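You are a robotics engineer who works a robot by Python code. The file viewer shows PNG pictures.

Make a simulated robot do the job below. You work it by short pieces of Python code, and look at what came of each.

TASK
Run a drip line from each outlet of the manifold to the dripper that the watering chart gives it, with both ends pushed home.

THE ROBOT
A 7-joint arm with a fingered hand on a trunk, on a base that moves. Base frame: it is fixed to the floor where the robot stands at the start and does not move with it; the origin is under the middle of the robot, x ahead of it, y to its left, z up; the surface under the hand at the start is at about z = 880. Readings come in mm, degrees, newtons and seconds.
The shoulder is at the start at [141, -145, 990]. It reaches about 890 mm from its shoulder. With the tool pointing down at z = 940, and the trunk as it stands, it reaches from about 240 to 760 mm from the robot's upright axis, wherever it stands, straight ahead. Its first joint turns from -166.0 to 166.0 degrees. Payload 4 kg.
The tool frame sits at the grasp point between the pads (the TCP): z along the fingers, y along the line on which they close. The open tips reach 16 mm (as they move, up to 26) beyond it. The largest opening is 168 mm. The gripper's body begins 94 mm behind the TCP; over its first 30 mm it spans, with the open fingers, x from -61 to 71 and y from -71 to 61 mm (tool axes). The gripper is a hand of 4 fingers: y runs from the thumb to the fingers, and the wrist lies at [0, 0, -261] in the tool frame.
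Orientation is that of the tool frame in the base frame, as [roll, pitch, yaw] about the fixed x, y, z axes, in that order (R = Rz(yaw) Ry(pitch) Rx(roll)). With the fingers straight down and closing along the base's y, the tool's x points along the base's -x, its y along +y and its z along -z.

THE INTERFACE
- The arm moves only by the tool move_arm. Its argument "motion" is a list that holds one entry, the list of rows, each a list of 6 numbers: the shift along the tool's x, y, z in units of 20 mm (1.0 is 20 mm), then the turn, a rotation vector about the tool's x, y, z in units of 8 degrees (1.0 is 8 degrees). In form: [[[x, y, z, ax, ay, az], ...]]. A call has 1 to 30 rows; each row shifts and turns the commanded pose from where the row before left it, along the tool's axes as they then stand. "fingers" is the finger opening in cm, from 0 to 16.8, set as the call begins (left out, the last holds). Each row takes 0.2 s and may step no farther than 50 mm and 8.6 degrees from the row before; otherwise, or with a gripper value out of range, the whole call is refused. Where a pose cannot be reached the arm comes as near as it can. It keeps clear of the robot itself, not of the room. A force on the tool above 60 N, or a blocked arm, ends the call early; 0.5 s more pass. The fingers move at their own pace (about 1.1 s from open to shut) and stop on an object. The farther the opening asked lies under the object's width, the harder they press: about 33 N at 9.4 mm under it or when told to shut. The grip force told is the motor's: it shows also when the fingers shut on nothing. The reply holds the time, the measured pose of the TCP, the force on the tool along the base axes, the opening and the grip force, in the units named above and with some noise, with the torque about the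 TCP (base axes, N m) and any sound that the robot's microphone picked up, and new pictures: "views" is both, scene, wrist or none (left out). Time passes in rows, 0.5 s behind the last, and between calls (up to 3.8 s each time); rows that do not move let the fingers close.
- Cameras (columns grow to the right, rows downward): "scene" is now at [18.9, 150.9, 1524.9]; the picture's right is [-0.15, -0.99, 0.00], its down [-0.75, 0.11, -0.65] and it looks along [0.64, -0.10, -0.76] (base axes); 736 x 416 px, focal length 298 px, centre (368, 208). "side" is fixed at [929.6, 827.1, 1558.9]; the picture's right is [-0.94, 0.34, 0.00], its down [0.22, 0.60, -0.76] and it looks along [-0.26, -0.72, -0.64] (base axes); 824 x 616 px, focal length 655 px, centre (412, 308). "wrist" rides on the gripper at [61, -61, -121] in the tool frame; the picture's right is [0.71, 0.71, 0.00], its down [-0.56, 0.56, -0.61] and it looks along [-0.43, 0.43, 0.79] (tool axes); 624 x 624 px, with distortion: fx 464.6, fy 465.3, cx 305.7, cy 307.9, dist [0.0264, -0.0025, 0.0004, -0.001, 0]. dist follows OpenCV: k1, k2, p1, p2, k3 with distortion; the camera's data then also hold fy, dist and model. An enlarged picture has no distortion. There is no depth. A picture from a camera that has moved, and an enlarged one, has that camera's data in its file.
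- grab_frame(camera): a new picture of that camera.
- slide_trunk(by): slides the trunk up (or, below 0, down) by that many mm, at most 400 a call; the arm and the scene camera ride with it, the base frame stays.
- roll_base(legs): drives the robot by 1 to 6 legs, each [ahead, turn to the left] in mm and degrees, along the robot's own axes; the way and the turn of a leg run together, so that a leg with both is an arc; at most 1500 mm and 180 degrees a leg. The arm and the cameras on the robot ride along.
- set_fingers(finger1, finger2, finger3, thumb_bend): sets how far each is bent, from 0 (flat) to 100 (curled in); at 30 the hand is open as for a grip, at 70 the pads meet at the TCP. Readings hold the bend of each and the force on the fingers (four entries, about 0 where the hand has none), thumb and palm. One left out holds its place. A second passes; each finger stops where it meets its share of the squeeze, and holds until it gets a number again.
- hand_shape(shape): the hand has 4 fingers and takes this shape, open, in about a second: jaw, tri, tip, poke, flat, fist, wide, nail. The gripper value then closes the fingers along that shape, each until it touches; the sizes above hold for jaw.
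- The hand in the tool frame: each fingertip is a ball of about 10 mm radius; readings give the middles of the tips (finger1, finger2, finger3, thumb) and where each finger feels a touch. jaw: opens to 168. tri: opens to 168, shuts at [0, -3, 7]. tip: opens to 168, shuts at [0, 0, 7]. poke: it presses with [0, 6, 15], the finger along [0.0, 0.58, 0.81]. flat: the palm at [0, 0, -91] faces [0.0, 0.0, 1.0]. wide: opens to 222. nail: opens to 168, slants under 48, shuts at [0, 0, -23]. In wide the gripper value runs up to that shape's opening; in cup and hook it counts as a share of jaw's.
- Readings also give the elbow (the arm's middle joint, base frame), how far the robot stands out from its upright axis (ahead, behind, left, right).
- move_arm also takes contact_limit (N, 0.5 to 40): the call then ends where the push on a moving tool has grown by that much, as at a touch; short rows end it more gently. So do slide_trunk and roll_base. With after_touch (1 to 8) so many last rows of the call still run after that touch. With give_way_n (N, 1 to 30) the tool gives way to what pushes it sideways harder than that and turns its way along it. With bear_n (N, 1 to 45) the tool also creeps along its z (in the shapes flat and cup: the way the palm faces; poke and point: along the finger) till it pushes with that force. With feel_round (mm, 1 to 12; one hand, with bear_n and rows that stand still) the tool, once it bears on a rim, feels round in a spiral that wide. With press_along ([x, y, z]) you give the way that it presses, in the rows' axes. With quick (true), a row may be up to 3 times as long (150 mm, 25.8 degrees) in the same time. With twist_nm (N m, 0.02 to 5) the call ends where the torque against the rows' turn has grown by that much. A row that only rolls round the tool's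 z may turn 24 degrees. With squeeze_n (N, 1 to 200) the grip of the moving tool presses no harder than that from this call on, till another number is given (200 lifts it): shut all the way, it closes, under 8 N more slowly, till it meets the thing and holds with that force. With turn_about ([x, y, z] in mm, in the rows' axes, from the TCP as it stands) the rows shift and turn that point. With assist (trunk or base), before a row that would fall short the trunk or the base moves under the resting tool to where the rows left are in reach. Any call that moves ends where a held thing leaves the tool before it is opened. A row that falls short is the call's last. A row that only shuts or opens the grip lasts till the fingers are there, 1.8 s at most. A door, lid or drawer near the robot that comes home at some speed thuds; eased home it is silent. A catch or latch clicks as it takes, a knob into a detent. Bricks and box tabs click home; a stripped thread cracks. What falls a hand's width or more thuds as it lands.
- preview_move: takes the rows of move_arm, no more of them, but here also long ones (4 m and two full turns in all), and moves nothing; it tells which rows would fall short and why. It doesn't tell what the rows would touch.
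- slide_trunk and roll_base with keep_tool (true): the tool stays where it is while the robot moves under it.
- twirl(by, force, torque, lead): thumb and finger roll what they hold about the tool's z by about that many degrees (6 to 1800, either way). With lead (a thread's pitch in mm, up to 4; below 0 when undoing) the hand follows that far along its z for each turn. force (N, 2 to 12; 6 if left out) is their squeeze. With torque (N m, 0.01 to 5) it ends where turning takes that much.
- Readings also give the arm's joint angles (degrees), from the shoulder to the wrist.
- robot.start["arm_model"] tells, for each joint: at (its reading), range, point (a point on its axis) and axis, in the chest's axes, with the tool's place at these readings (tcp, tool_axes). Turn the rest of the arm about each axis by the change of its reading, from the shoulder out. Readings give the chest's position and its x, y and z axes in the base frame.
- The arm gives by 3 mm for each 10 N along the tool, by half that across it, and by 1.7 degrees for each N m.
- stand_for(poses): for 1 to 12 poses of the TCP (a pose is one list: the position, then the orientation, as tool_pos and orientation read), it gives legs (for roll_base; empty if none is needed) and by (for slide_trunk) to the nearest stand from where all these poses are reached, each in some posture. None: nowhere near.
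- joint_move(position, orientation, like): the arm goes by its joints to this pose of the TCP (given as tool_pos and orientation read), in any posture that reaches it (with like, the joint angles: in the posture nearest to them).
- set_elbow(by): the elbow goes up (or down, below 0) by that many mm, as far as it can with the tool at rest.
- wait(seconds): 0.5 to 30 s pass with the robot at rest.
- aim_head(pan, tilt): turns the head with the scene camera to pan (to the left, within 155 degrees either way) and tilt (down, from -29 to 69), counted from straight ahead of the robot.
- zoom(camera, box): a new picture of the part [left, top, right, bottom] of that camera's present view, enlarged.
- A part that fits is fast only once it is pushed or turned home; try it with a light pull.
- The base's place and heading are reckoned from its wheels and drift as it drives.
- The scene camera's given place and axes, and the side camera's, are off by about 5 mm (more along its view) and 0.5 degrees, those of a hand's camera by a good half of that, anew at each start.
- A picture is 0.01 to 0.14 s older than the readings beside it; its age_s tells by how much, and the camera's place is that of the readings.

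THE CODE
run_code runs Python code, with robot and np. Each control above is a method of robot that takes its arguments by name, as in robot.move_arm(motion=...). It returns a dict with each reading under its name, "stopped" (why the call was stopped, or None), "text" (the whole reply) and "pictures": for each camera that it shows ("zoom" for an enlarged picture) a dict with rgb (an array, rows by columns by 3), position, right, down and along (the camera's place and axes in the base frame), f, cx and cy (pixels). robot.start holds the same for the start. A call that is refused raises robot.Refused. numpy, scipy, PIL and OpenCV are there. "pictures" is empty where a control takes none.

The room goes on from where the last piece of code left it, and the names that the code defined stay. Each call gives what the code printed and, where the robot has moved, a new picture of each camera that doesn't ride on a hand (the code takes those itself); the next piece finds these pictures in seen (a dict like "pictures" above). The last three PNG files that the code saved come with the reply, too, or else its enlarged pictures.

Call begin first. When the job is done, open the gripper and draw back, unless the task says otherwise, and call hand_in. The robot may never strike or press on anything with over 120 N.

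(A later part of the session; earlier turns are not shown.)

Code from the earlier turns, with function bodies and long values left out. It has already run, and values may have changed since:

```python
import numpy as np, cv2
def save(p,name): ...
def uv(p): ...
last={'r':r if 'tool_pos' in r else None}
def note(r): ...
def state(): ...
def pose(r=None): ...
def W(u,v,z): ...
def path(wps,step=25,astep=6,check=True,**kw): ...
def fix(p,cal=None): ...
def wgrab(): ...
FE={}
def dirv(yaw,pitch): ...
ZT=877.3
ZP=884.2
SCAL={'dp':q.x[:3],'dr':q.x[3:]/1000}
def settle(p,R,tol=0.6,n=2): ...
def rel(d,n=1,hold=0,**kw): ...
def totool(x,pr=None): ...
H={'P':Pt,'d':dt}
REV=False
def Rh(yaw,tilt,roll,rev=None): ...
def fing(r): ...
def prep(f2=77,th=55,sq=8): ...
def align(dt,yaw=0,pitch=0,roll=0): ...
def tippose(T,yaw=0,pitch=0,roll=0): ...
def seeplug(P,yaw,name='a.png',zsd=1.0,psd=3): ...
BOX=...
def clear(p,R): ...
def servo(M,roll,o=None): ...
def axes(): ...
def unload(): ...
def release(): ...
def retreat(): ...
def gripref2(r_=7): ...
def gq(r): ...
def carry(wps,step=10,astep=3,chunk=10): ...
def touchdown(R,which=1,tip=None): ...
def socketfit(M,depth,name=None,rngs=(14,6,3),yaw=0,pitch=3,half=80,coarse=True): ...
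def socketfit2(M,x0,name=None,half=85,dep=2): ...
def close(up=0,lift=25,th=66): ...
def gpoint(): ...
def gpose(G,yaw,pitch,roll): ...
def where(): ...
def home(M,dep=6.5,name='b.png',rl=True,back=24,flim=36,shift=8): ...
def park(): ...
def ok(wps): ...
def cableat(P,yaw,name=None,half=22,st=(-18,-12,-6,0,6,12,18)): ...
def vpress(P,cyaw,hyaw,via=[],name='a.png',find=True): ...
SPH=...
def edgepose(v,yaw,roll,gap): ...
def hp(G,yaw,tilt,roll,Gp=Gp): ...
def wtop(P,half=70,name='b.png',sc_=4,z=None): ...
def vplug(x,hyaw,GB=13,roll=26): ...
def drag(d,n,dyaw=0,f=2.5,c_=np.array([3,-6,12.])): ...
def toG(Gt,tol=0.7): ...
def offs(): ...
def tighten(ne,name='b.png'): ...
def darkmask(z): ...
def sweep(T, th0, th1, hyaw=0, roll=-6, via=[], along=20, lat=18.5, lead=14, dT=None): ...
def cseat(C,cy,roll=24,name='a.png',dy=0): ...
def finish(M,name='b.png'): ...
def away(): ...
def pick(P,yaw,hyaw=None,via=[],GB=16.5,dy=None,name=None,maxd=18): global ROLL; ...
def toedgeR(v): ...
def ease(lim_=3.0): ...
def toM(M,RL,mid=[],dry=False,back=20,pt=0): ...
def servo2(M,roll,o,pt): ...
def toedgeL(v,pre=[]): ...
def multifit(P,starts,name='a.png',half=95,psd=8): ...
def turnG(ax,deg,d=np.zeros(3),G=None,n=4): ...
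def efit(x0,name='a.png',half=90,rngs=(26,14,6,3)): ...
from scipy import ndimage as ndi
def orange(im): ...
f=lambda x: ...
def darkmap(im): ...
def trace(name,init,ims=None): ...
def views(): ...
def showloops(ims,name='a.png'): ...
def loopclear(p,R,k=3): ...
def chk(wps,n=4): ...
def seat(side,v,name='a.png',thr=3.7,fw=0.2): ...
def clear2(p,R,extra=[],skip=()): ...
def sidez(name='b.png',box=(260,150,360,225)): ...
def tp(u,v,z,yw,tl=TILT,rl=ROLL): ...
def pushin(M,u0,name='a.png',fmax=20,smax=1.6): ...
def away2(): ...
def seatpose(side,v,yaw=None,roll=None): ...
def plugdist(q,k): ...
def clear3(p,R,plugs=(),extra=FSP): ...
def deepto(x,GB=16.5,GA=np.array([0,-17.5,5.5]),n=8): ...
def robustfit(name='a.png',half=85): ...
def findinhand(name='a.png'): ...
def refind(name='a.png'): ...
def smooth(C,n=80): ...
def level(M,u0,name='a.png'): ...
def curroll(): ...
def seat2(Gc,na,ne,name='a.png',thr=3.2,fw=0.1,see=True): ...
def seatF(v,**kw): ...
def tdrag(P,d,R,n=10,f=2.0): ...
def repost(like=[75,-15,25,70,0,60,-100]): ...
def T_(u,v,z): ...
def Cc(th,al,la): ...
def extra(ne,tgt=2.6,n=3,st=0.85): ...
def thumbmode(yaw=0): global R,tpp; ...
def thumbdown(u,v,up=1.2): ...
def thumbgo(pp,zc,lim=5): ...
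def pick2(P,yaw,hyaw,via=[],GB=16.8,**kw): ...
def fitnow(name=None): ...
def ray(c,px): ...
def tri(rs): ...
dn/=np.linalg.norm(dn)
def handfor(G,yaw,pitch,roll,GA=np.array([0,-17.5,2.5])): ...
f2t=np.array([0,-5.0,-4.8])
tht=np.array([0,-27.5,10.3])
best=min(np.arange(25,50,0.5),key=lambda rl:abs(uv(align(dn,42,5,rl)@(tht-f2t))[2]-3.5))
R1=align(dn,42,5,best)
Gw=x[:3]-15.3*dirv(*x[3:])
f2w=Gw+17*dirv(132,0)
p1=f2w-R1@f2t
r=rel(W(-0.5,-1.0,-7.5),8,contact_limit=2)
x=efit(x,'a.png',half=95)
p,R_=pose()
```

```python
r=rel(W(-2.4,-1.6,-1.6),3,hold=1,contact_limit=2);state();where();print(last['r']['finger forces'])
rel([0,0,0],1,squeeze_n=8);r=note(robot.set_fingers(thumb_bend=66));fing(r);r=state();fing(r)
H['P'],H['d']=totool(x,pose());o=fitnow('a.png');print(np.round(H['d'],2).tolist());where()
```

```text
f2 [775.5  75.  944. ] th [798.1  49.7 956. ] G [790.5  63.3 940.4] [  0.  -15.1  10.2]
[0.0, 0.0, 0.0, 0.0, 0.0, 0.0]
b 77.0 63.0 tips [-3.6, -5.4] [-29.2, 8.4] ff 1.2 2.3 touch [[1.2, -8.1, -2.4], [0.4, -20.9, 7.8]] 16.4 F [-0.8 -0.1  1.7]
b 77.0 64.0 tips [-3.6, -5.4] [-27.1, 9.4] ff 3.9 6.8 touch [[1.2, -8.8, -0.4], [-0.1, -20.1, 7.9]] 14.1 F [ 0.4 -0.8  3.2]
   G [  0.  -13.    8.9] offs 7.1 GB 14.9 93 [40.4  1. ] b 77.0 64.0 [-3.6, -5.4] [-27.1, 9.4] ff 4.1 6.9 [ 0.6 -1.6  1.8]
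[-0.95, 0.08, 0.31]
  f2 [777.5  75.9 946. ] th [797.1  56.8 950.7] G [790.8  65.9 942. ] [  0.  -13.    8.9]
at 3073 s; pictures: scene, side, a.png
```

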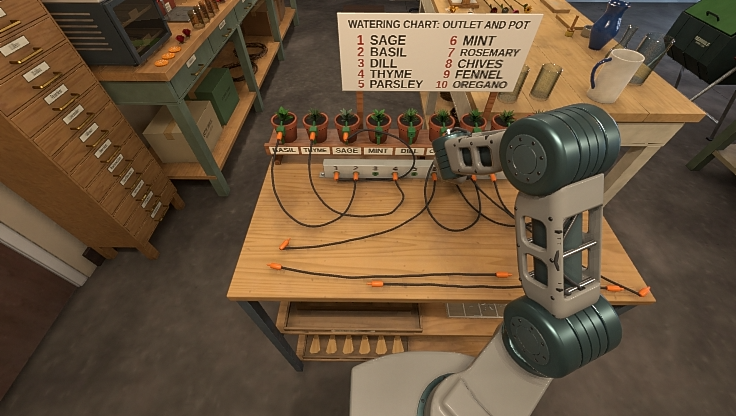

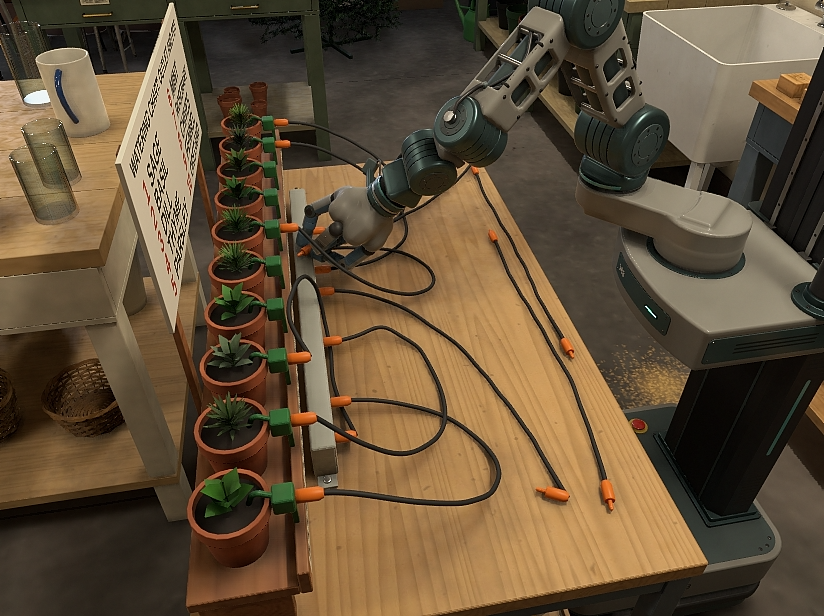

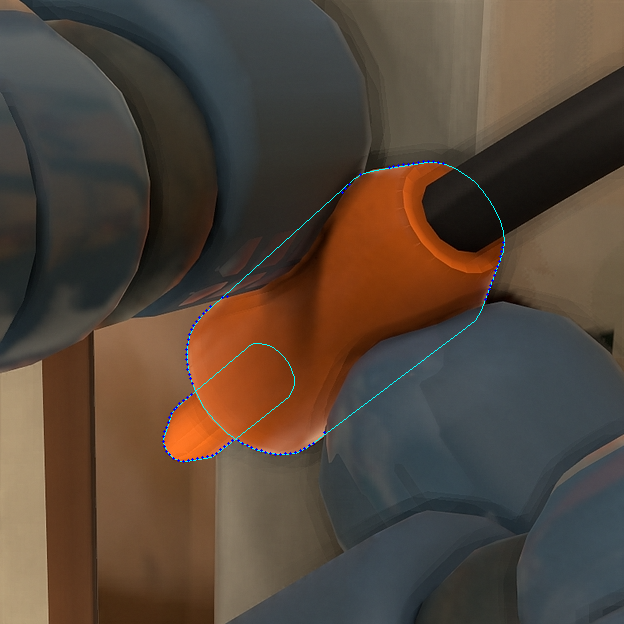

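```python
r=rel([0,0,2.0],1,hold=1);r=rel(W(-4.3,0,0),2,hold=1);r=rel([0,0,-4],5,contact_limit=1.8);state();o=fitnow();where()
ne=W(-0.06,0.06,0.996)
r=rel([0,0,0],1,squeeze_n=2.5)
for i in range(8):
    r=rel(-0.9*ne,1,hold=2);o=fitnow()
    if offs()<4.2 or np.linalg.norm(last['r']['contact_force'])>6.5: break
where();save(o['im'],'a.png');print(np.round(H['d'],2).tolist())
```

```text
STOP stopped in row 3: the force on the tool changed by as much as was asked; the commanded pos
   G [  0.  -11.8   9.1] offs 7.4 GB 15.0 91 [41.   2.6] b 77.0 65.0 [-2.5, -5.4] [-25.9, 9.0] ff 6.8 7.2 [-0.   0.2  1. ]
  f2 [771.9  76.2 945.6] th [790.6  56.5 950.1] G [785.1  65.9 941.2] [  0.  -11.8   9.1]
   G [  0.  -11.9   8.6] offs 6.5 GB 15.1 94 [41.2  3.3] b 77.0 64.0 [-1.7, -4.5] [-26.0, 9.0] ff 3.8 5.1 [-0.1 -0.5  3. ]
   G [  0.  -12.1   8.4] offs 6.3 GB 15.1 92 [41.2  3.7] b 77.0 64.0 [-1.7, -4.5] [-26.0, 9.0] ff 3.8 5.1 [ 0.3 -0.4  4.9]
   G [  0.  -12.5   8.1] offs 6.4 GB 15.2 101 [41.5  4.6] b 77.0 64.0 [-3.3, -5.3] [-26.0, 9.0] ff 4.0 5.4 [0.9 0.2 6.4]
   G [  0.  -12.7   7.8] offs 6.1 GB 15.3 96 [41.7  5.4] b 77.0 64.0 [-3.3, -5.3] [-26.0, 9.0] ff 4.4 5.6 [-0.4 -0.2  6.1]
   G [  0.  -12.8   7.6] offs 5.9 GB 15.3 98 [41.7  6. ] b 77.0 64.0 [-3.3, -5.3] [-26.0, 9.0] ff 4.4 5.7 [0.1 0.  5.9]
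   G [  0.  -13.6   6.6] offs 5.3 GB 15.4 109 [42.3  9.8] b 77.0 64.0 [-3.1, -5.5] [-27.9, 8.8] ff 5.3 6.1 [-0.8 -0.7  6.3]
STOP stopped in row 3: the held thing left the tool; the commanded pose is now the measured one
   G [  0.  -14.9   4.9] offs 2.8 GB 15.5 123 [45.9 15.9] b 77.0 64.0 [-3.3, -5.5] [-26.1, 8.5] ff 2.5 2.5 [0.3 0.4 2. ]
  f2 [772.4  75.6 941.1] th [791.2  57.2 946.1] G [784.   65.2 941.2] [  0.  -14.9   4.9]
[-1.0, -0.01, 0.06]
at 3086 s; pictures: scene, side, a.png
```

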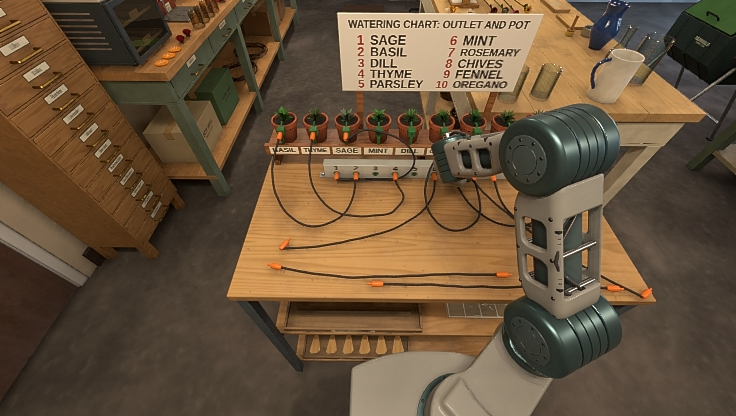

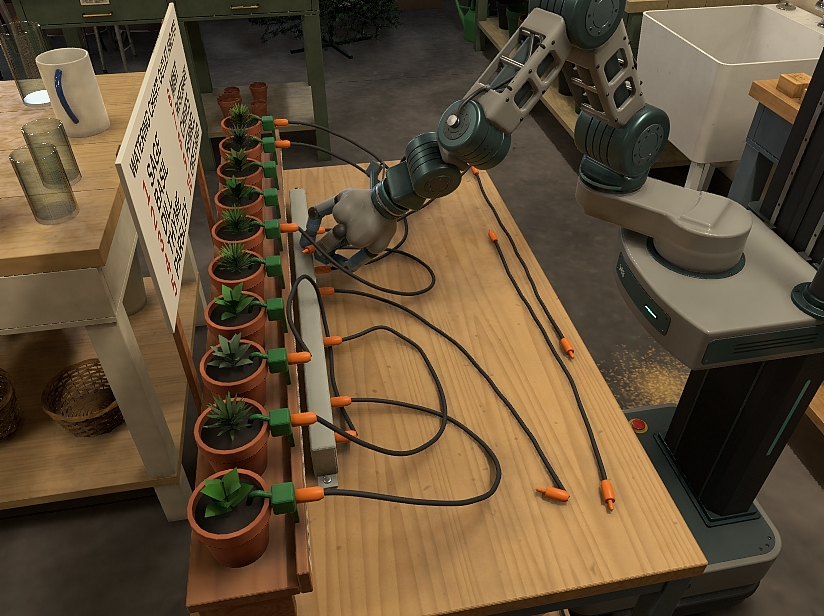

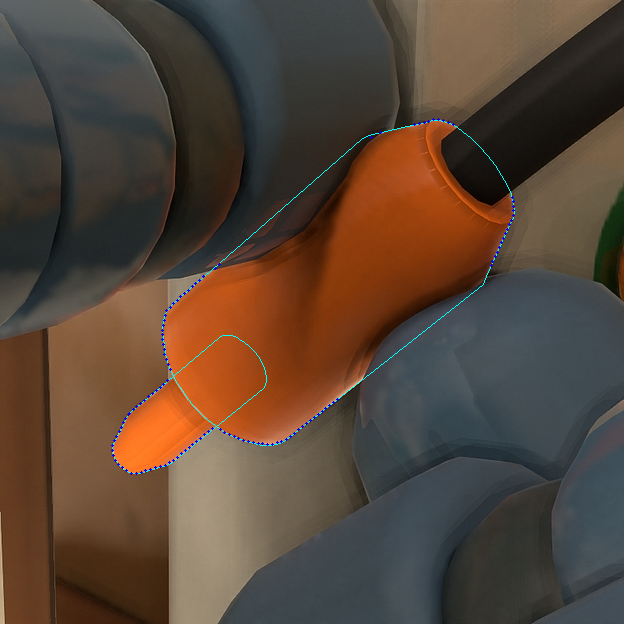

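```python
r=rel([0,0,0],1,squeeze_n=13)
r=note(robot.set_fingers(thumb_bend=67));fing(r);r=state();fing(r)
r=rel(1.5*ne,1,hold=1);fing(r)
r=note(robot.set_fingers(thumb_bend=69));fing(r);r=state();fing(r);o=fitnow()
if r['finger forces'][4]>7 and offs()<5.5 and offs()>-1.5:
    r=rel(W(-1,0,4),2,hold=2);fing(r);r=rel(W(-2,0,8),2,hold=2);fing(r);o=fitnow('a.png');where();print(np.round(H['d'],2).tolist())
```

```text
b 76.0 66.0 tips [0.6, -4.2] [-21.4, 9.0] ff 7.4 11.7 touch [[-0.3, -8.2, -1.5], [2.4, -19.9, 11.4]] 17.6 F [-0.5 -0.9  5.2]
b 76.0 66.0 tips [0.6, -4.2] [-21.4, 9.0] ff 7.8 12.1 touch [[1.0, -7.0, 0.0], [1.6, -20.6, 10.8]] 17.4 F [ 0.6 -1.4  4.2]
b 76.0 66.0 tips [0.1, -2.9] [-21.4, 9.0] ff 8.8 11.7 touch [[0.3, -6.5, 0.6], [0.9, -18.9, 9.8]] 15.5 F [-0.3 -1.5  3.5]
b 76.0 68.0 tips [0.3, -4.2] [-20.9, 11.2] ff 7.8 12.3 touch [[0.3, -5.5, 0.1], [2.0, -18.9, 12.6]] 18.4 F [ 0.6 -1.5  5.3]
b 76.0 68.0 tips [0.9, -2.2] [-20.9, 11.2] ff 8.2 12.4 touch [[0.0, -5.7, 0.0], [2.0, -19.0, 12.1]] 18.1 F [ 0.8 -0.6  5.6]
fit 89 92 tries 2 yaw,pitch [46.4 14.6] G [  0.  -11.    6.7] GB 15.4 offs 1.4 d [-1.0, 0.01, 0.07]
   G [  0.  -11.    6.7] offs 1.4 GB 15.4 89 [46.4 14.6] b 76.0 68.0 [0.9, -2.2] [-20.9, 11.2] ff 8.2 12.3 [ 0.5 -0.3  4.4]
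b 75.0 68.0 tips [1.3, -1.7] [-20.3, 10.7] ff 10.2 10.5 touch [[0.4, -3.9, 1.4], [-0.1, -15.7, 9.0]] 14.0 F [-0.4 -0.3 -0.1]
b 75.0 68.0 tips [1.3, -1.7] [-18.8, 10.1] ff 10.2 10.1 touch [[0.3, -3.5, 1.6], [0.2, -14.7, 7.3]] 12.6 F [-0.   0.1 -0.7]
   G [ 0.  -8.9  7.3] offs 2.6 GB 15.4 105 [46.4 15.4] b 75.0 68.0 [1.3, -1.7] [-18.8, 10.1] ff 10.1 10.1 [ 0.4 -1.1 -0.4]
  f2 [770.8  76.4 949.3] th [787.2  60.5 954.1] G [781.1  67.5 949.6] [ 0.  -8.9  7.3]
[-1.0, -0.0, 0.06]
at 3094 s; pictures: scene, side, a.png
```

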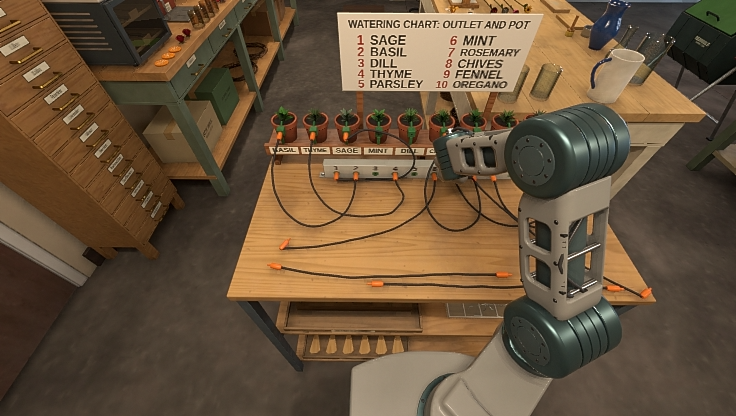

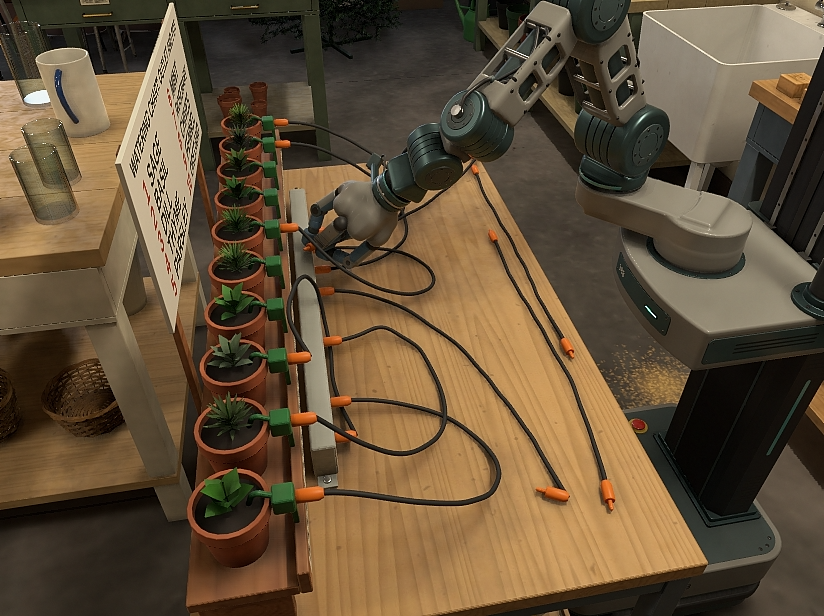

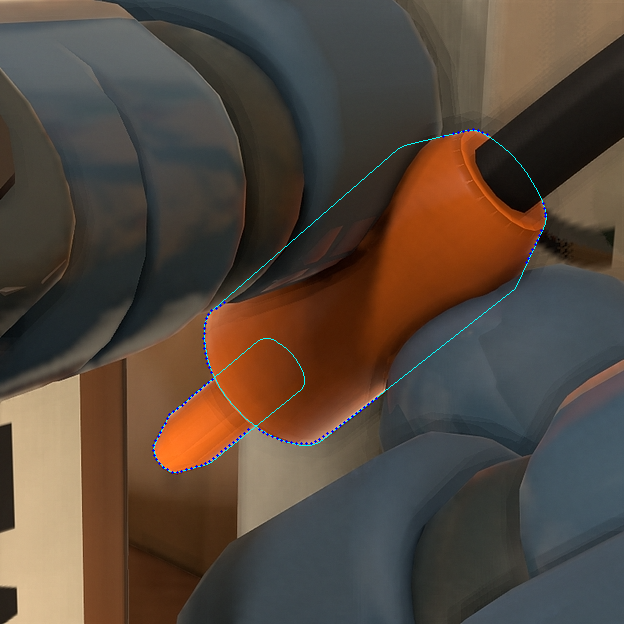

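```python
M=FE['M5']
for pt in (5,10,14):
  for RL in (-10,-4,2):
    print(pt,RL,[clear(*tippose(M+W(dd,0,0),0,pt,RL))[0] for dd in (0,4,8)],loopclear(*tippose(M+W(4,0,0),0,pt,RL),2))
mid=[gpose(W(745,75,1000),42,15,35),gpose(W(690,135,1035),30,14,25),gpose(W(640,195,1010),15,12,10),gpose(W(660,200,945),5,10,0),gpose(W(690,196,918),0,10,-4)]
chk(mid+[tippose(M+W(-42,0,4),0,10,-4),tippose(M+W(-20,0,0),0,10,-4)])
```

```text
5 -10 [-1.5, -3.1, -3.2] [(-8, 'c1', (-28, 0, -33)), (0, 'c8', (0, -52, -70))]
5 -4 [-1.9, -3.5, -3.6] [(-12, 'c1', (-28, 0, -33)), (-8, 'c8', (0, -52, -70))]
5 2 [-2.6, -4.4, -4.5] [(-11, 'c1', (-44, 0, -70)), (-10, 'c8', (0, -52, -70))]
10 -10 [0.6, -2.2, -3.8] [(-8, 'c1', (-40, 0, -42)), (2, 'c8', (0, -52, -70))]
10 -4 [0.3, -2.6, -4.2] [(-12, 'c1', (-40, 0, -42)), (-5, 'c8', (0, -52, -70))]
10 2 [-0.3, -3.3, -5.1] [(-12, 'c1', (-44, 0, -70)), (-9, 'c8', (0, -52, -70))]
14 -10 [2.6, -0.7, -3.5] [(-8, 'c1', (-40, 0, -42)), (3, 'c8', (0, -52, -70))]
14 -4 [2.4, -1.1, -3.8] [(-14, 'c1', (-40, 0, -42)), (-4, 'c8', (0, -52, -70))]
14 2 [1.8, -1.7, -4.6] [(-12, 'c1', (-40, 0, -42)), (-7, 'c8', (0, -52, -70))]
    ((43.4, (-16, 0, -25), 'manifold'), (10, 'c8', (-40, 0, -42)))
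    ((88.7, (-40, 0, -42), 'drip'), (55, 'c8', (0, -24, 11)))
    ((135.3, (-40, 0, -42), 'drip'), (77, 'c8', (0, -24, 11)))
    ((91.7, (40, 0, -39), 'table'), (17, 'c8', (0, -24, 11)))
    ((63.8, (-40, 0, -42), 'manifold'), (-5, 'c8', (0, -40, -15)))
    ((34.0, (-40, 0, -42), 'manifold'), (-9, 'c8', (0, -40, -15)))
    ((13.6, (-40, 0, -42), 'manifold'), (5, 'c1', (-40, 0, -42)))
OK
at 3094 s; pictures: scene, side
```

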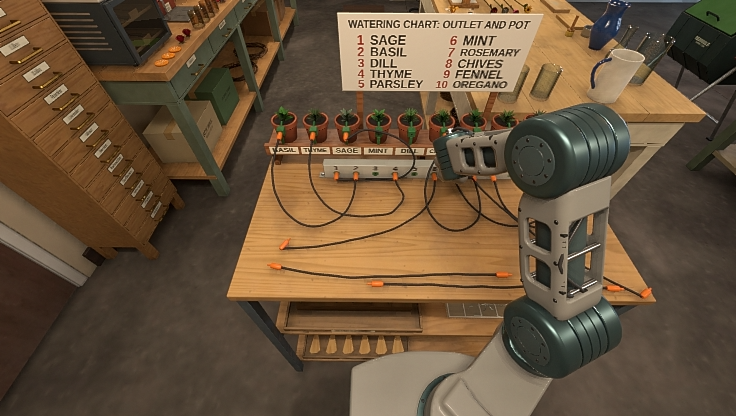

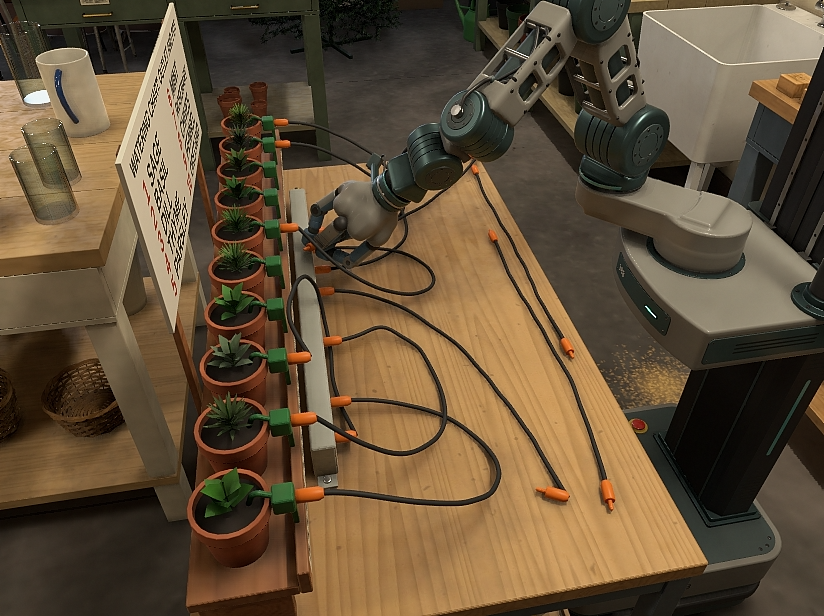

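```python
s=robot.grab_frame(camera='scene')['pictures']['scene']
z=robot.zoom(camera='scene',box=[560,235,680,305])['pictures']['zoom'];save(z['rgb'],'a.png')
zf=fix(z,SCAL)
for k in ('along','right','down'): zf[k]=np.array(zf[k],float)
m=(z['rgb'][...,0].astype(int)-z['rgb'][...,2]>150)&(z['rgb'][...,1]<0.55*z['rgb'][...,0]);lb,n=ndi.label(m)
def onplane(c,px,zz=ZP):
    p,d=ray(c,px);return p+d*(zz-p[2])/d[2]
for i in range(1,n+1):
    yy,xx=np.nonzero(lb==i)
    if len(xx)>150:
        P=np.array([uv(onplane(zf,q)) for q in zip(xx[::5],yy[::5])]);print(len(xx),P.mean(0).round(),P.min(0).round(),P.max(0).round())
M=FE['D7'];print(uv(M))
mid=[gpose(W(775,60,985),40,14,36),gpose(W(775,35,1015),18,12,18)]
toM(M,4,mid,dry=True,pt=9,back=18)
```

```text
2443 [ 423. -250.  884.] [ 416. -271.  884.] [ 430. -232.  884.]
2368 [ 412. -319.  884.] [ 400. -337.  884.] [ 425. -305.  884.]
[ 828.    18.9 1017.3]
[(43.2, (-40, 0, -42), 'drip'), (37.9, (-40, 0, -42), 'drip'), (43.8, (-40, 0, -42), 'drip'), (26.3, (-28, 0, -33), 'drip'), (6.4, (-16, 0, -25), 'drip')] OK
at 3094 s; pictures: scene, side, a.png
```

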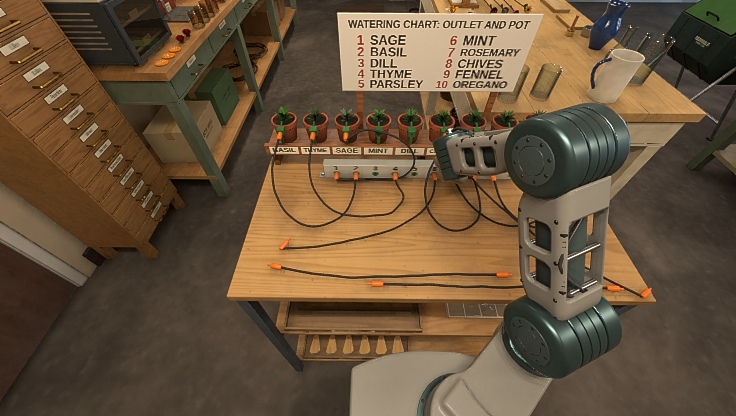

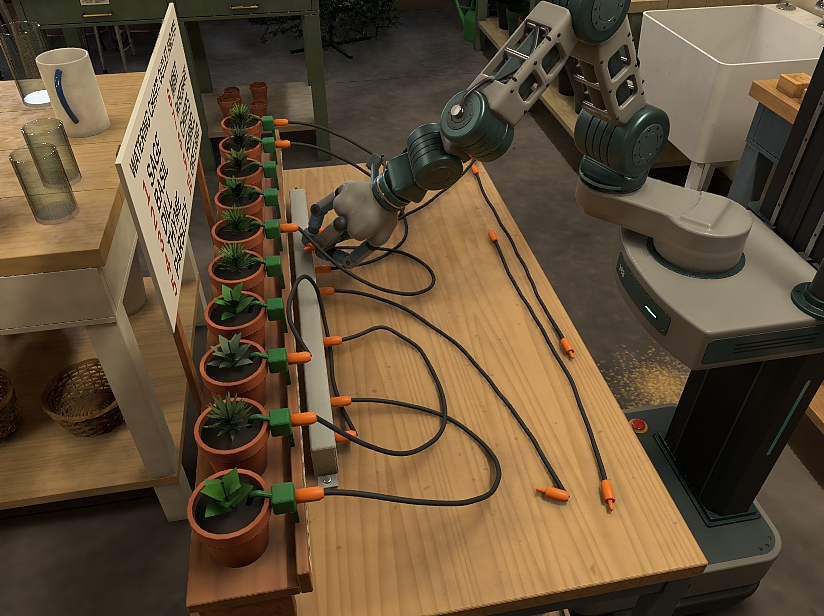

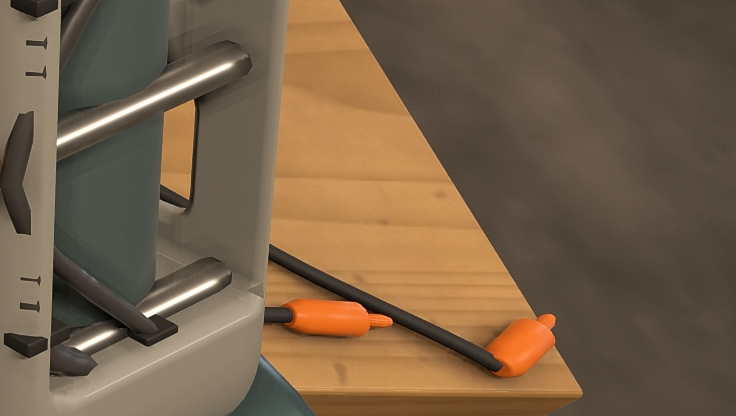

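```python
r=last['r']; print(r['bend'],r['fingertips'],REV); print(SPH); print(BOX)
sv=(H['P'].copy(),H['d'].copy());G0=gpoint()[0].copy();M=FE['M5']
for dz in (0.06,0.25,0.4):
    d_=np.array([-1,0.46*dz-0.03,dz]);d_/=np.linalg.norm(d_);H['d']=d_;H['P']=G0+15.4*d_
    for RL in (-25,-15,-5,10,25):
        w_=tippose(M+W(8,0,0),0,2,RL);print(dz,RL,clear(*w_),loopclear(*w_,3))
H['P'],H['d']=sv
```

```text
[87.0, 75.0, 100.0, 68.0] [[-15.8, 0.5, -25.2], [0.2, 1.3, -1.7], [23.4, 0.9, -54.7], [-0.2, -18.8, 10.1]] False
[((0, 0, -130), 48), ((0, 0, -185), 45), ((0, 0, -261), 72), ((70, -70, -137), 24), ((0, 46, -38), 13), ((0, -58, -45), 13), ((-40, 0, -42), 13), ((-28, 0, -33), 11), ((40, 0, -39), 12), ((-16, 0, -25), 11), ((43, 0, -112), 21), ((-43, 0, -112), 21), ((0, 43, -112), 21), ((0, -43, -112), 21), ((0, 47, -70), 14), ((-44, 0, -70), 14), ((44, 0, -70), 14), ((0, -52, -70), 14)]
{'manifold': ((784, 815), (-215, 485), (870, 937)), 'rail': ((826, 960), (-320, 650), (870, 985)), 'drip': ((828, 860), (-280, 605), (985, 1031)), 'pots': ((852, 945), (-310, 635), (985, 1037)), 'plants': ((865, 935), (-300, 625), (1030, 1095)), 'chart': ((np.float64(925.4033212696481), 1000), (-140, 470), (1050, 1500)), 'table': ((391, 960), (-335, 662), (800, 877.3))}
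0.06 -25 (-4.4, (-16, 0, -25), 'manifold') [(-7, 'c8', (0, 0, -130)), (2, 'c1', (-16, 0, -25)), (9, 'c6', (0, -40, -15))]
0.06 -15 (-4.4, (-16, 0, -25), 'manifold') [(-4, 'c1', (-28, 0, -33)), (5, 'c8', (0, -43, -112)), (13, 'c6', (0, -40, -15))]
0.06 -5 (-4.4, (-16, 0, -25), 'manifold') [(-10, 'c1', (-28, 0, -33)), (-9, 'c8', (0, -52, -70)), (19, 'c6', (0, -40, -15))]
0.06 10 (-6.0, (-28, 0, -33), 'manifold') [(-8, 'c1', (-44, 0, -70)), (-2, 'c8', (0, -58, -45)), (19, 'c4', (0, 20, -20))]
0.06 25 (-11.0, (-28, 0, -33), 'manifold') [(-4, 'c1', (-43, 0, -112)), (4, 'c4', (0, 46, -38)), (4, 'c8', (0, -58, -45))]
0.25 -25 (-0.8, (-28, 0, -33), 'manifold') [(3, 'c8', (-43, 0, -112)), (6, 'c1', (-28, 0, -33)), (9, 'c6', (0, -40, -15))]
0.25 -15 (0.6, (-28, 0, -33), 'manifold') [(-1, 'c1', (-28, 0, -33)), (7, 'c8', (0, -52, -70)), (13, 'c6', (0, -40, -15))]
0.25 -5 (0.7, (-28, 0, -33), 'manifold') [(-8, 'c1', (-40, 0, -42)), (-4, 'c8', (0, -52, -70)), (18, 'c6', (0, -40, -15))]
0.25 10 (-1.7, (-28, 0, -33), 'manifold') [(-12, 'c1', (-44, 0, -70)), (-7, 'c8', (0, -58, -45)), (17, 'c4', (0, 46, -38))]
0.25 25 (-6.7, (-28, 0, -33), 'manifold') [(-1, 'c8', (0, -58, -45)), (1, 'c1', (-16, 0, -25)), (2, 'c4', (0, 46, -38))]
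0.4 -25 (3.3, (-28, 0, -33), 'manifold') [(2, 'c8', (-44, 0, -70)), (9, 'c1', (-28, 0, -33)), (11, 'c6', (0, -58, -45))]
0.4 -15 (4.6, (-28, 0, -33), 'manifold') [(2, 'c1', (-28, 0, -33)), (7, 'c8', (0, -52, -70)), (14, 'c6', (0, -40, -15))]
0.4 -5 (4.8, (-28, 0, -33), 'manifold') [(-7, 'c1', (-40, 0, -42)), (-1, 'c8', (0, -52, -70)), (19, 'c6', (0, -40, -15))]
0.4 10 (2.8, (-28, 0, -33), 'manifold') [(-11, 'c8', (0, -58, -45)), (-7, 'c1', (-40, 0, -42)), (15, 'c4', (0, 46, -38))]
0.4 25 (-1.0, (-28, 0, -33), 'manifold') [(-3, 'c8', (0, -58, -45)), (0, 'c4', (0, 46, -38)), (4, 'c1', (-16, 0, -25))]
at 3094 s; pictures: none, as the robot has not moved
```

```python
M=FE['M3'];RL=10;pt=14
mid=[gpose(W(750,72,1000),44,15,36),gpose(W(695,135,1035),38,14,28),gpose(W(670,235,1010),30,14,20),gpose(W(690,305,950),12,14,12)]
wps=mid+[tippose(M+W(-42,0,4),0,pt,RL),tippose(M+W(-20,0,0),0,pt,RL)]
print([clear(*tippose(M+W(dd,0,0),0,pt,RL)) for dd in (0,3)])
if chk(wps):
    carry(wps[:3]);sidez('c.png',(240,120,560,360));fitnow()
```

```text
[(0.8, (-28, 0, -33), 'manifold'), (-2.1, (-28, 0, -33), 'manifold')]
    ((42.9, (-16, 0, -25), 'manifold'), (10, 'c8', (-40, 0, -42)))
    ((86.6, (-40, 0, -42), 'drip'), (51, 'c8', (0, -24, 11)))
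    ((131.6, (-40, 0, -42), 'drip'), (68, 'c8', (0, -24, 11)))
    ((88.4, (-40, 0, -42), 'manifold'), (63, 'c4', (0, -24, 11)))
    ((35.5, (-40, 0, -42), 'manifold'), (23, 'c2', (0, 46, -38)))
    ((14.2, (-40, 0, -42), 'manifold'), (15, 'c2', (0, 46, -38)))
OK
  c [ 750.   109.2 1016.6] ff 9.0 9.0 13.5 [-6.2  2.7] F [ 0.3  0.8 -0.1]
  c [ 709.3  177.9 1034.3] ff 9.0 9.0 12.8 [-5.8  3.8] F [-1.3 -0.9 -0.2]
  c [ 691.2  248.3 1016.3] ff 8.8 8.9 13.0 [-5.8  4.9] F [-0.3 -0.6 -0.4]
   G [ 0.  -8.7  7.4] offs 2.4 GB 15.6 95 [31.8 23.4] b 74.0 69.0 [2.6, -2.0] [-17.3, 9.8] ff 8.8 9.0 [-0.  -0.3 -0.9]
at 3102 s; pictures: scene, side, c.png
```

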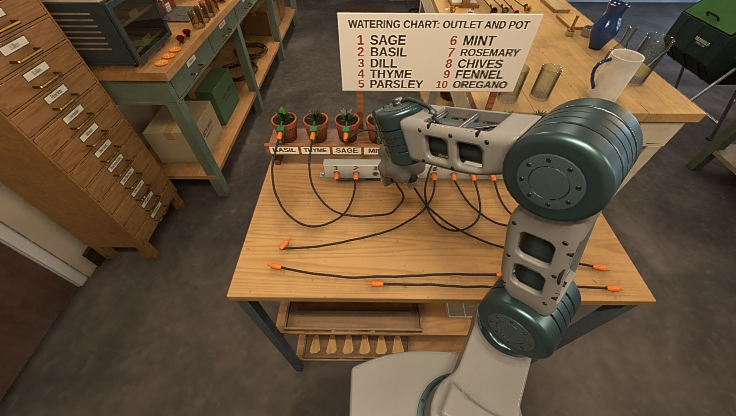

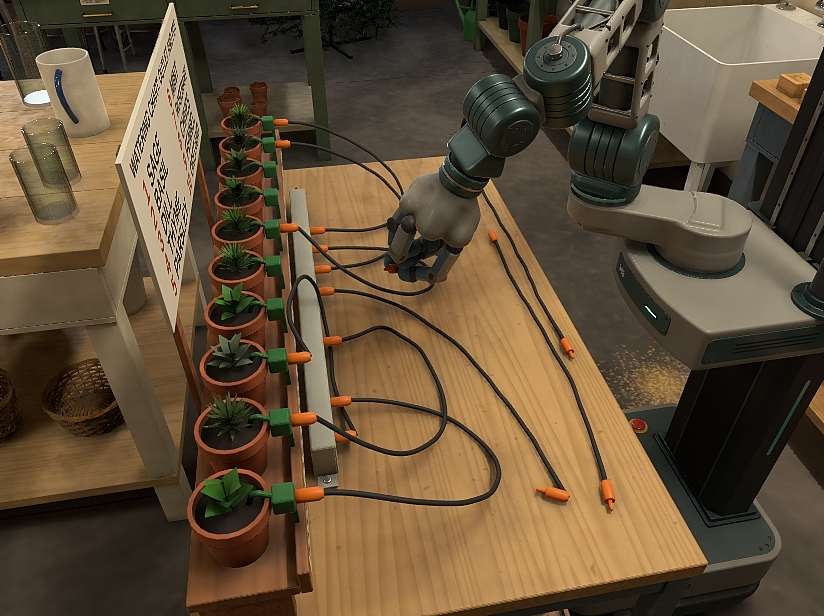

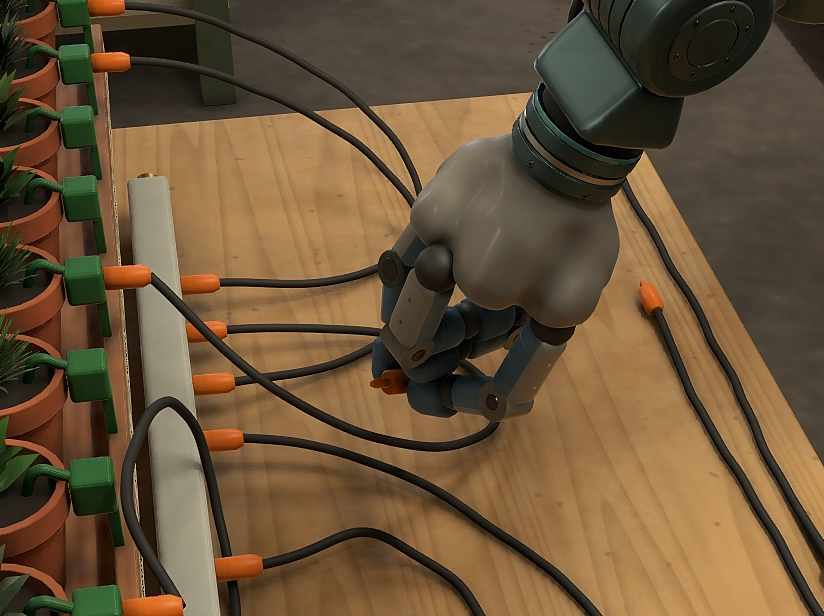

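```python
r=rel([0,0,0],1,squeeze_n=13);r=note(robot.set_fingers(finger2=77));fing(r);r=state();fing(r);o=fitnow('a.png');print(np.round(H['d'],2).tolist())
for pt in (14,18,22):
    print(pt,[clear(*tippose(M+W(dd,0,0),0,pt,6)) for dd in (0,3)])
```

```text
b 71.0 69.0 tips [10.4, 4.0] [-13.1, 7.6] ff 9.2 8.3 touch [[-0.7, 3.7, 5.8], [0.0, -9.4, 7.9]] 13.3 F [ 1.  -0.3 -0.5]
b 70.0 69.0 tips [10.4, 4.0] [-13.1, 7.6] ff 9.1 8.3 touch [[-1.0, 4.0, 5.7], [0.4, -9.4, 7.9]] 13.7 F [ 0.1 -0.3  0. ]
fit 16 20 tries 1 yaw,pitch [30.7 35.7] G [ 0.  -4.5 11.2] GB 16.7 offs 5.1 d [-0.95, -0.12, -0.3]
   G [ 0.  -4.5 11.2] offs 5.1 GB 16.7 16 [30.7 35.7] b 70.0 69.0 [10.4, 4.0] [-11.7, 7.0] ff 9.1 8.6 [-0.1  0.5  0.6]
[-0.95, -0.12, -0.3]
14 [(-11.0, (-28, 0, -33), 'manifold'), (-11.0, (-28, 0, -33), 'manifold')]
18 [(-11.0, (-28, 0, -33), 'manifold'), (-11.0, (-28, 0, -33), 'manifold')]
22 [(-8.6, (-28, 0, -33), 'manifold'), (-11.0, (-28, 0, -33), 'manifold')]
at 3105 s; pictures: scene, side, a.png
```

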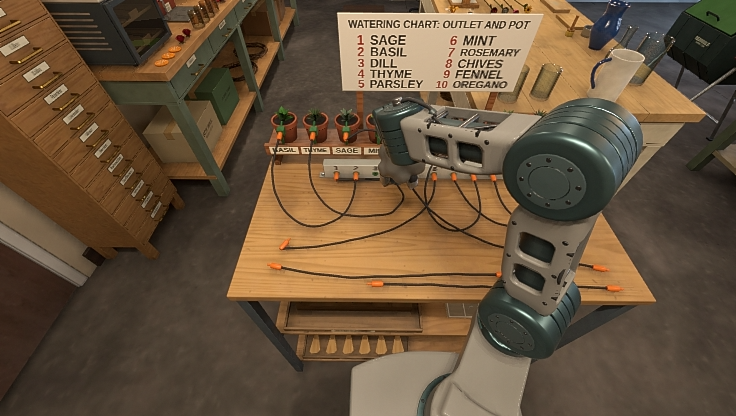

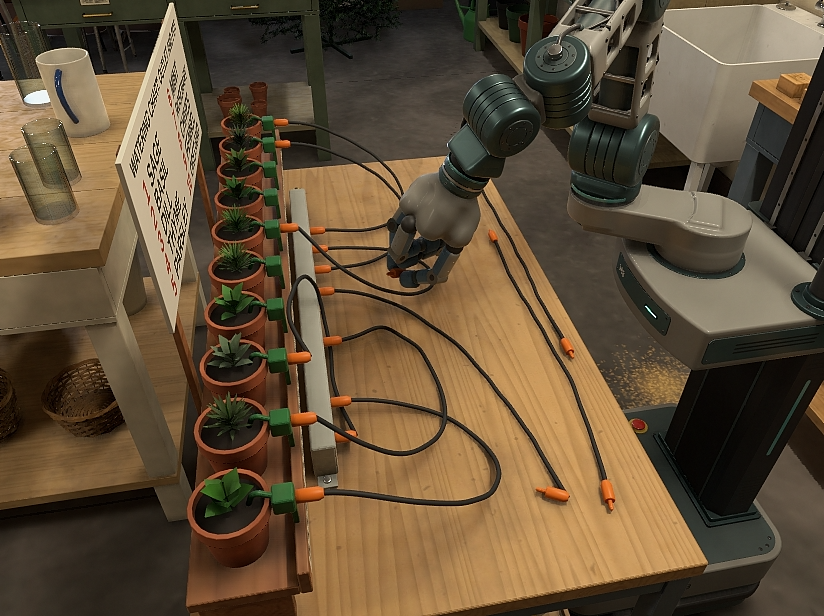

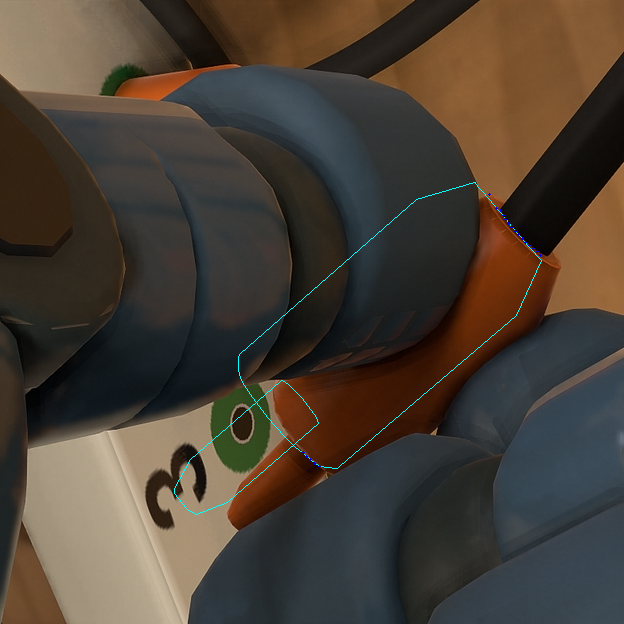

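```python
p,R_=pose();Gt=np.array([0,-2,9.])
def hp(G,yaw,tilt,roll): R1=Rh(yaw,tilt,roll);return G-R1@Gt,R1
wps=[hp(W(600,275,980),45,20,15),hp(W(525,290,930),62,22,12),hp(W(520,292,905),65,22,12)]
if chk(wps):
    rows=path(wps,step=10,astep=3);r=state();fing(r)
    w=wgrab();save(w['rgb'],'a.png');sidez('c.png',(440,270,580,375))
```

```text
((120.1, (40, 0, -39), 'table'), (89, 'c8', (0, -24, 11)))
    ((68.9, (40, 0, -39), 'table'), (53, 'c6', (0, -24, 11)))
    ((43.9, (40, 0, -39), 'table'), (39, 'c6', (0, -24, 11)))
OK
b 70.0 69.0 tips [11.3, 3.5] [-11.7, 7.0] ff 9.1 8.4 touch [[0.4, 3.6, 6.2], [-0.5, -9.1, 7.9]] 12.8 F [-0.1  0.2  0.5]
at 3110 s; pictures: scene, side, a.png, c.png
```

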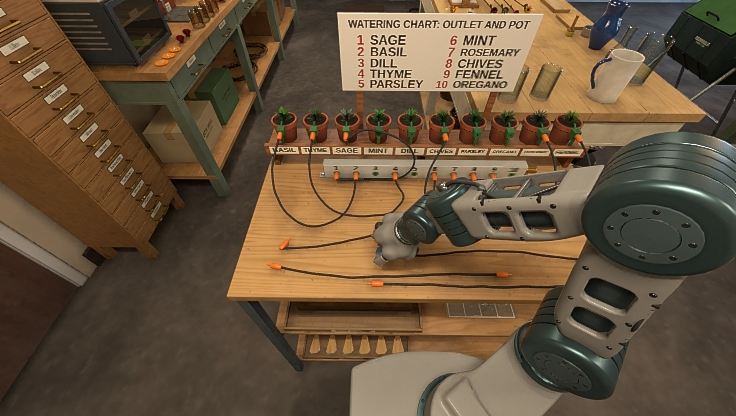

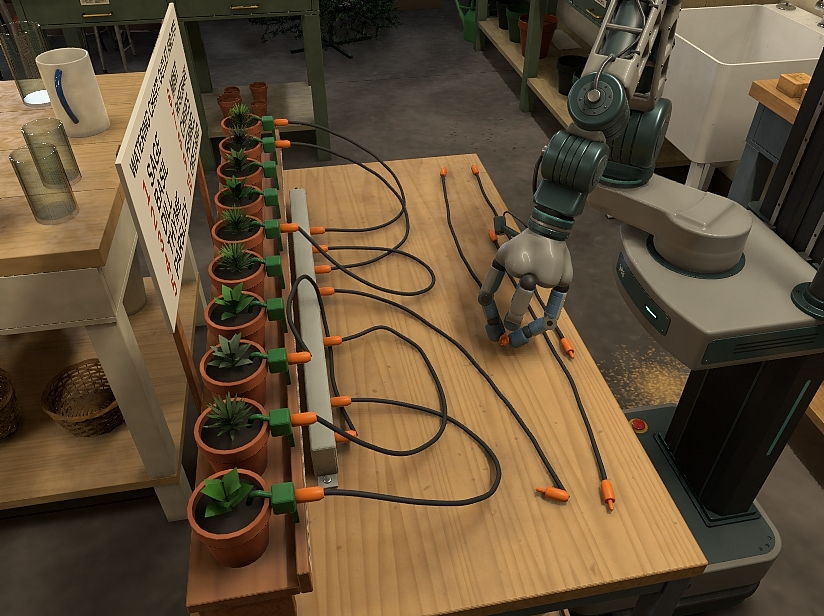

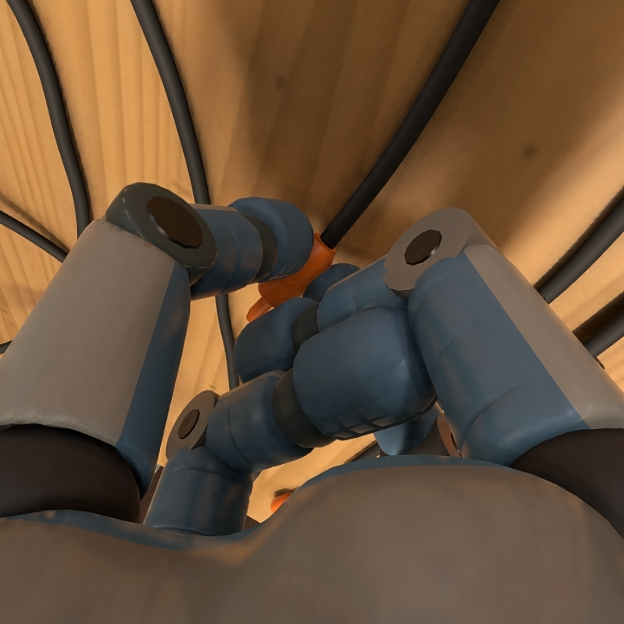

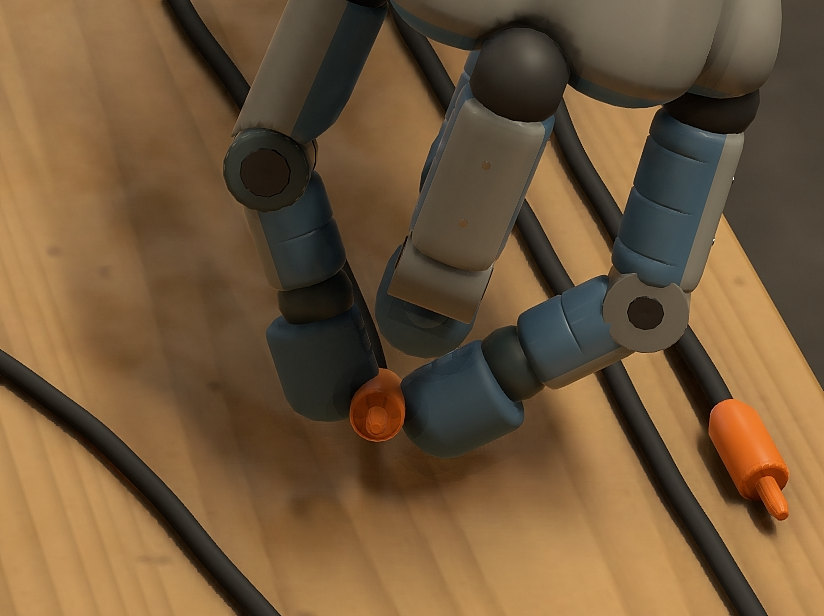

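```python
r=rel([0,0,-18],12,contact_limit=2.0);fing(r)
rel([0,0,0],1,squeeze_n=200);r=note(robot.set_fingers(thumb_bend=58));fing(r)
rel([0,0,40],4);prep(78,56,8)
wtop(W(520,290,ZT),70,'b.png',4,z=ZP-2)
x=seeplug(W(520,292,ZP),68,'a.png')
```

```text
STOP stopped in row 11: the force on the tool changed by as much as was asked; the commanded po
b 75.0 68.0 tips [0.2, -1.1] [-19.4, 10.8] ff 0.0 0.0 touch [None, None] None F [0. 0. 0.]
b 77.0 57.0 tips [-3.2, -3.9] [-37.0, 7.1] ff 0.0 0.0 touch [None, None] None F [-0.5 -0.7 -0.5]
Traceback (most recent call last):
  File "code331", line 5, in <module>
    x=seeplug(W(520,292,ZP),68,'a.png')
  File "code63", line 18, in seeplug
    x,q_,n_=fitplug(z,P+10*dirv(yaw,0),yaw,prior=prior,rad=220)
            ~~~~~~~^^^^^^^^^^^^^^^^^^^^^^^^^^^^^^^^^^^^^^^^^^^^
  File "code26", line 11, in fitplug
    cen=pts.mean(0);o,d=ray(z,*cen);Pc=o+d*((P0-12*dirv(yaw0,pitch0)-o)@d)
                        ~~~^^^^^^^^
TypeError: ray() takes 2 positional arguments but 3 were given
at 3119 s; pictures: scene, side, b.png
```

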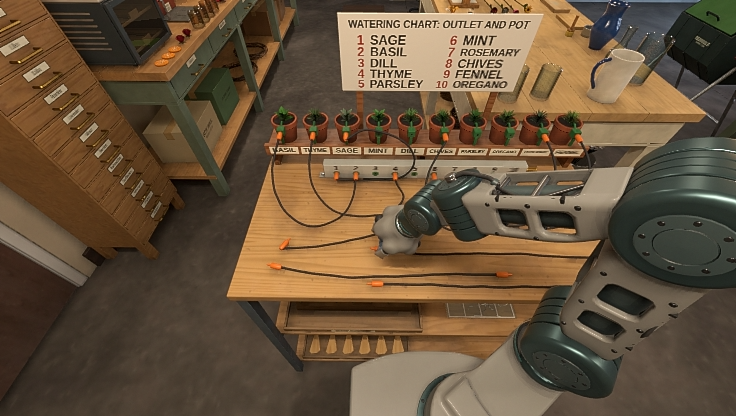

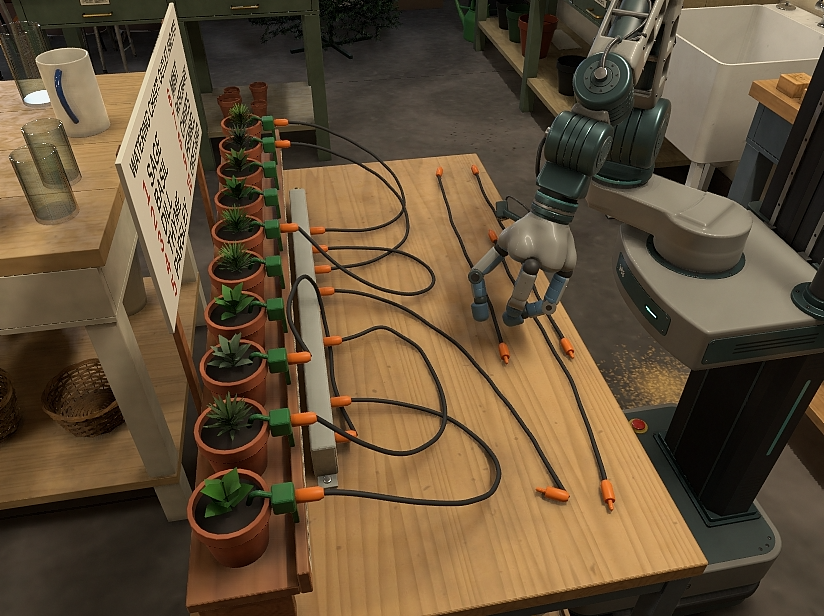

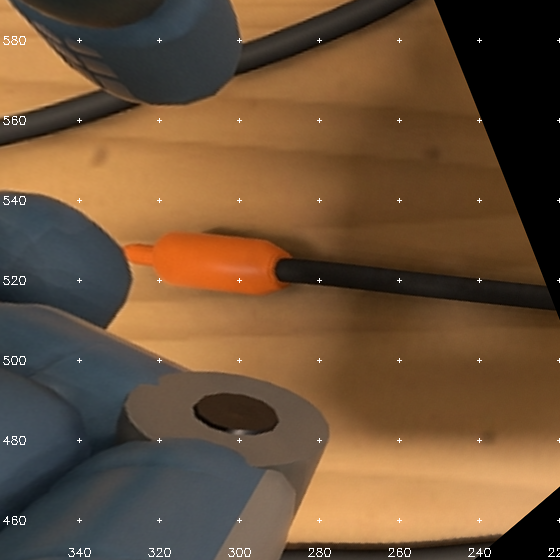

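```python
def ray(c,a,b=None):
    px=a if b is None else (a,b)
    d=np.array(c['along'],float)+np.array(c['right'],float)*(px[0]-c['cx'])/c['f']+np.array(c['down'],float)*(px[1]-c['cy'])/c['f'];return np.array(c['position'],float),d/np.linalg.norm(d)
import types,dis
def gl(co):
    s_={i.argval for i in dis.get_instructions(co) if i.opname=='LOAD_GLOBAL'}
    for k in co.co_consts:
        if isinstance(k,types.CodeType): s_|=gl(k)
    return s_
G_=globals();use={}
for k,f in list(G_.items()):
    if isinstance(f,types.FunctionType) and f.__code__.co_filename.startswith('code'):
        for g in gl(f.__code__): use.setdefault(g,[]).append(k)
for g in ('ray','tri','onplane','extra','hp','Cc','T','R','M','v','x','w','d','GA','dn','best','tip','tail','c','m','lb','n','e','ft','G0','sv','pt','RL','rows','Gt','Gw','pc','yw','s','z','zz','P','r','o','p','fitnow','handfor','pick2','gl','use','pts','pp','ims','mid','wps','ne','zc','rv','c0','c1','p0','p1','R1','R_','zs','zf','wf','k','f','i','t','yy','xx'):
    if g in use: print(g,use[g])
```

```text
ray ['onplane', 'T2', 'fitplug']
tri ['T2']
T ['Cc']
R ['T_']
dn ['handfor']
pt ['prior']
Gt ['hp']
yw ['prior']
gl ['gl']
zs ['T2']
at 3119 s; pictures: none, as the robot has not moved
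```

```python
rel([0,0,30],2);thumbmode(0)
wps=[T_(570,220,990),T_(603,172,935)]
if chk(wps):
    path(wps);state();wtop(W(610,140,ZT),80,'b.png',4,z=ZP-2)
    print(loopclear(*T_(603,172,892)),loopclear(*T_(597,95,892)))
```

```text
((106.7, (40, 0, -39), 'table'), (84, 'c6', (0, -24, 11)))
    ((79.5, (40, 0, -39), 'table'), (45, 'c6', (0, -24, 11)))
OK
[(12, 'c6', (0, -24, 11)), (28, 'c8', (0, -40, -15)), (61, 'c4', (0, 20, -20))] [(-6, 'c8', (0, -24, 11)), (56, 'c6', (0, -2, -3)), (89, 'c7', (0, -40, -15))]
at 3125 s; pictures: scene, side, b.png
```

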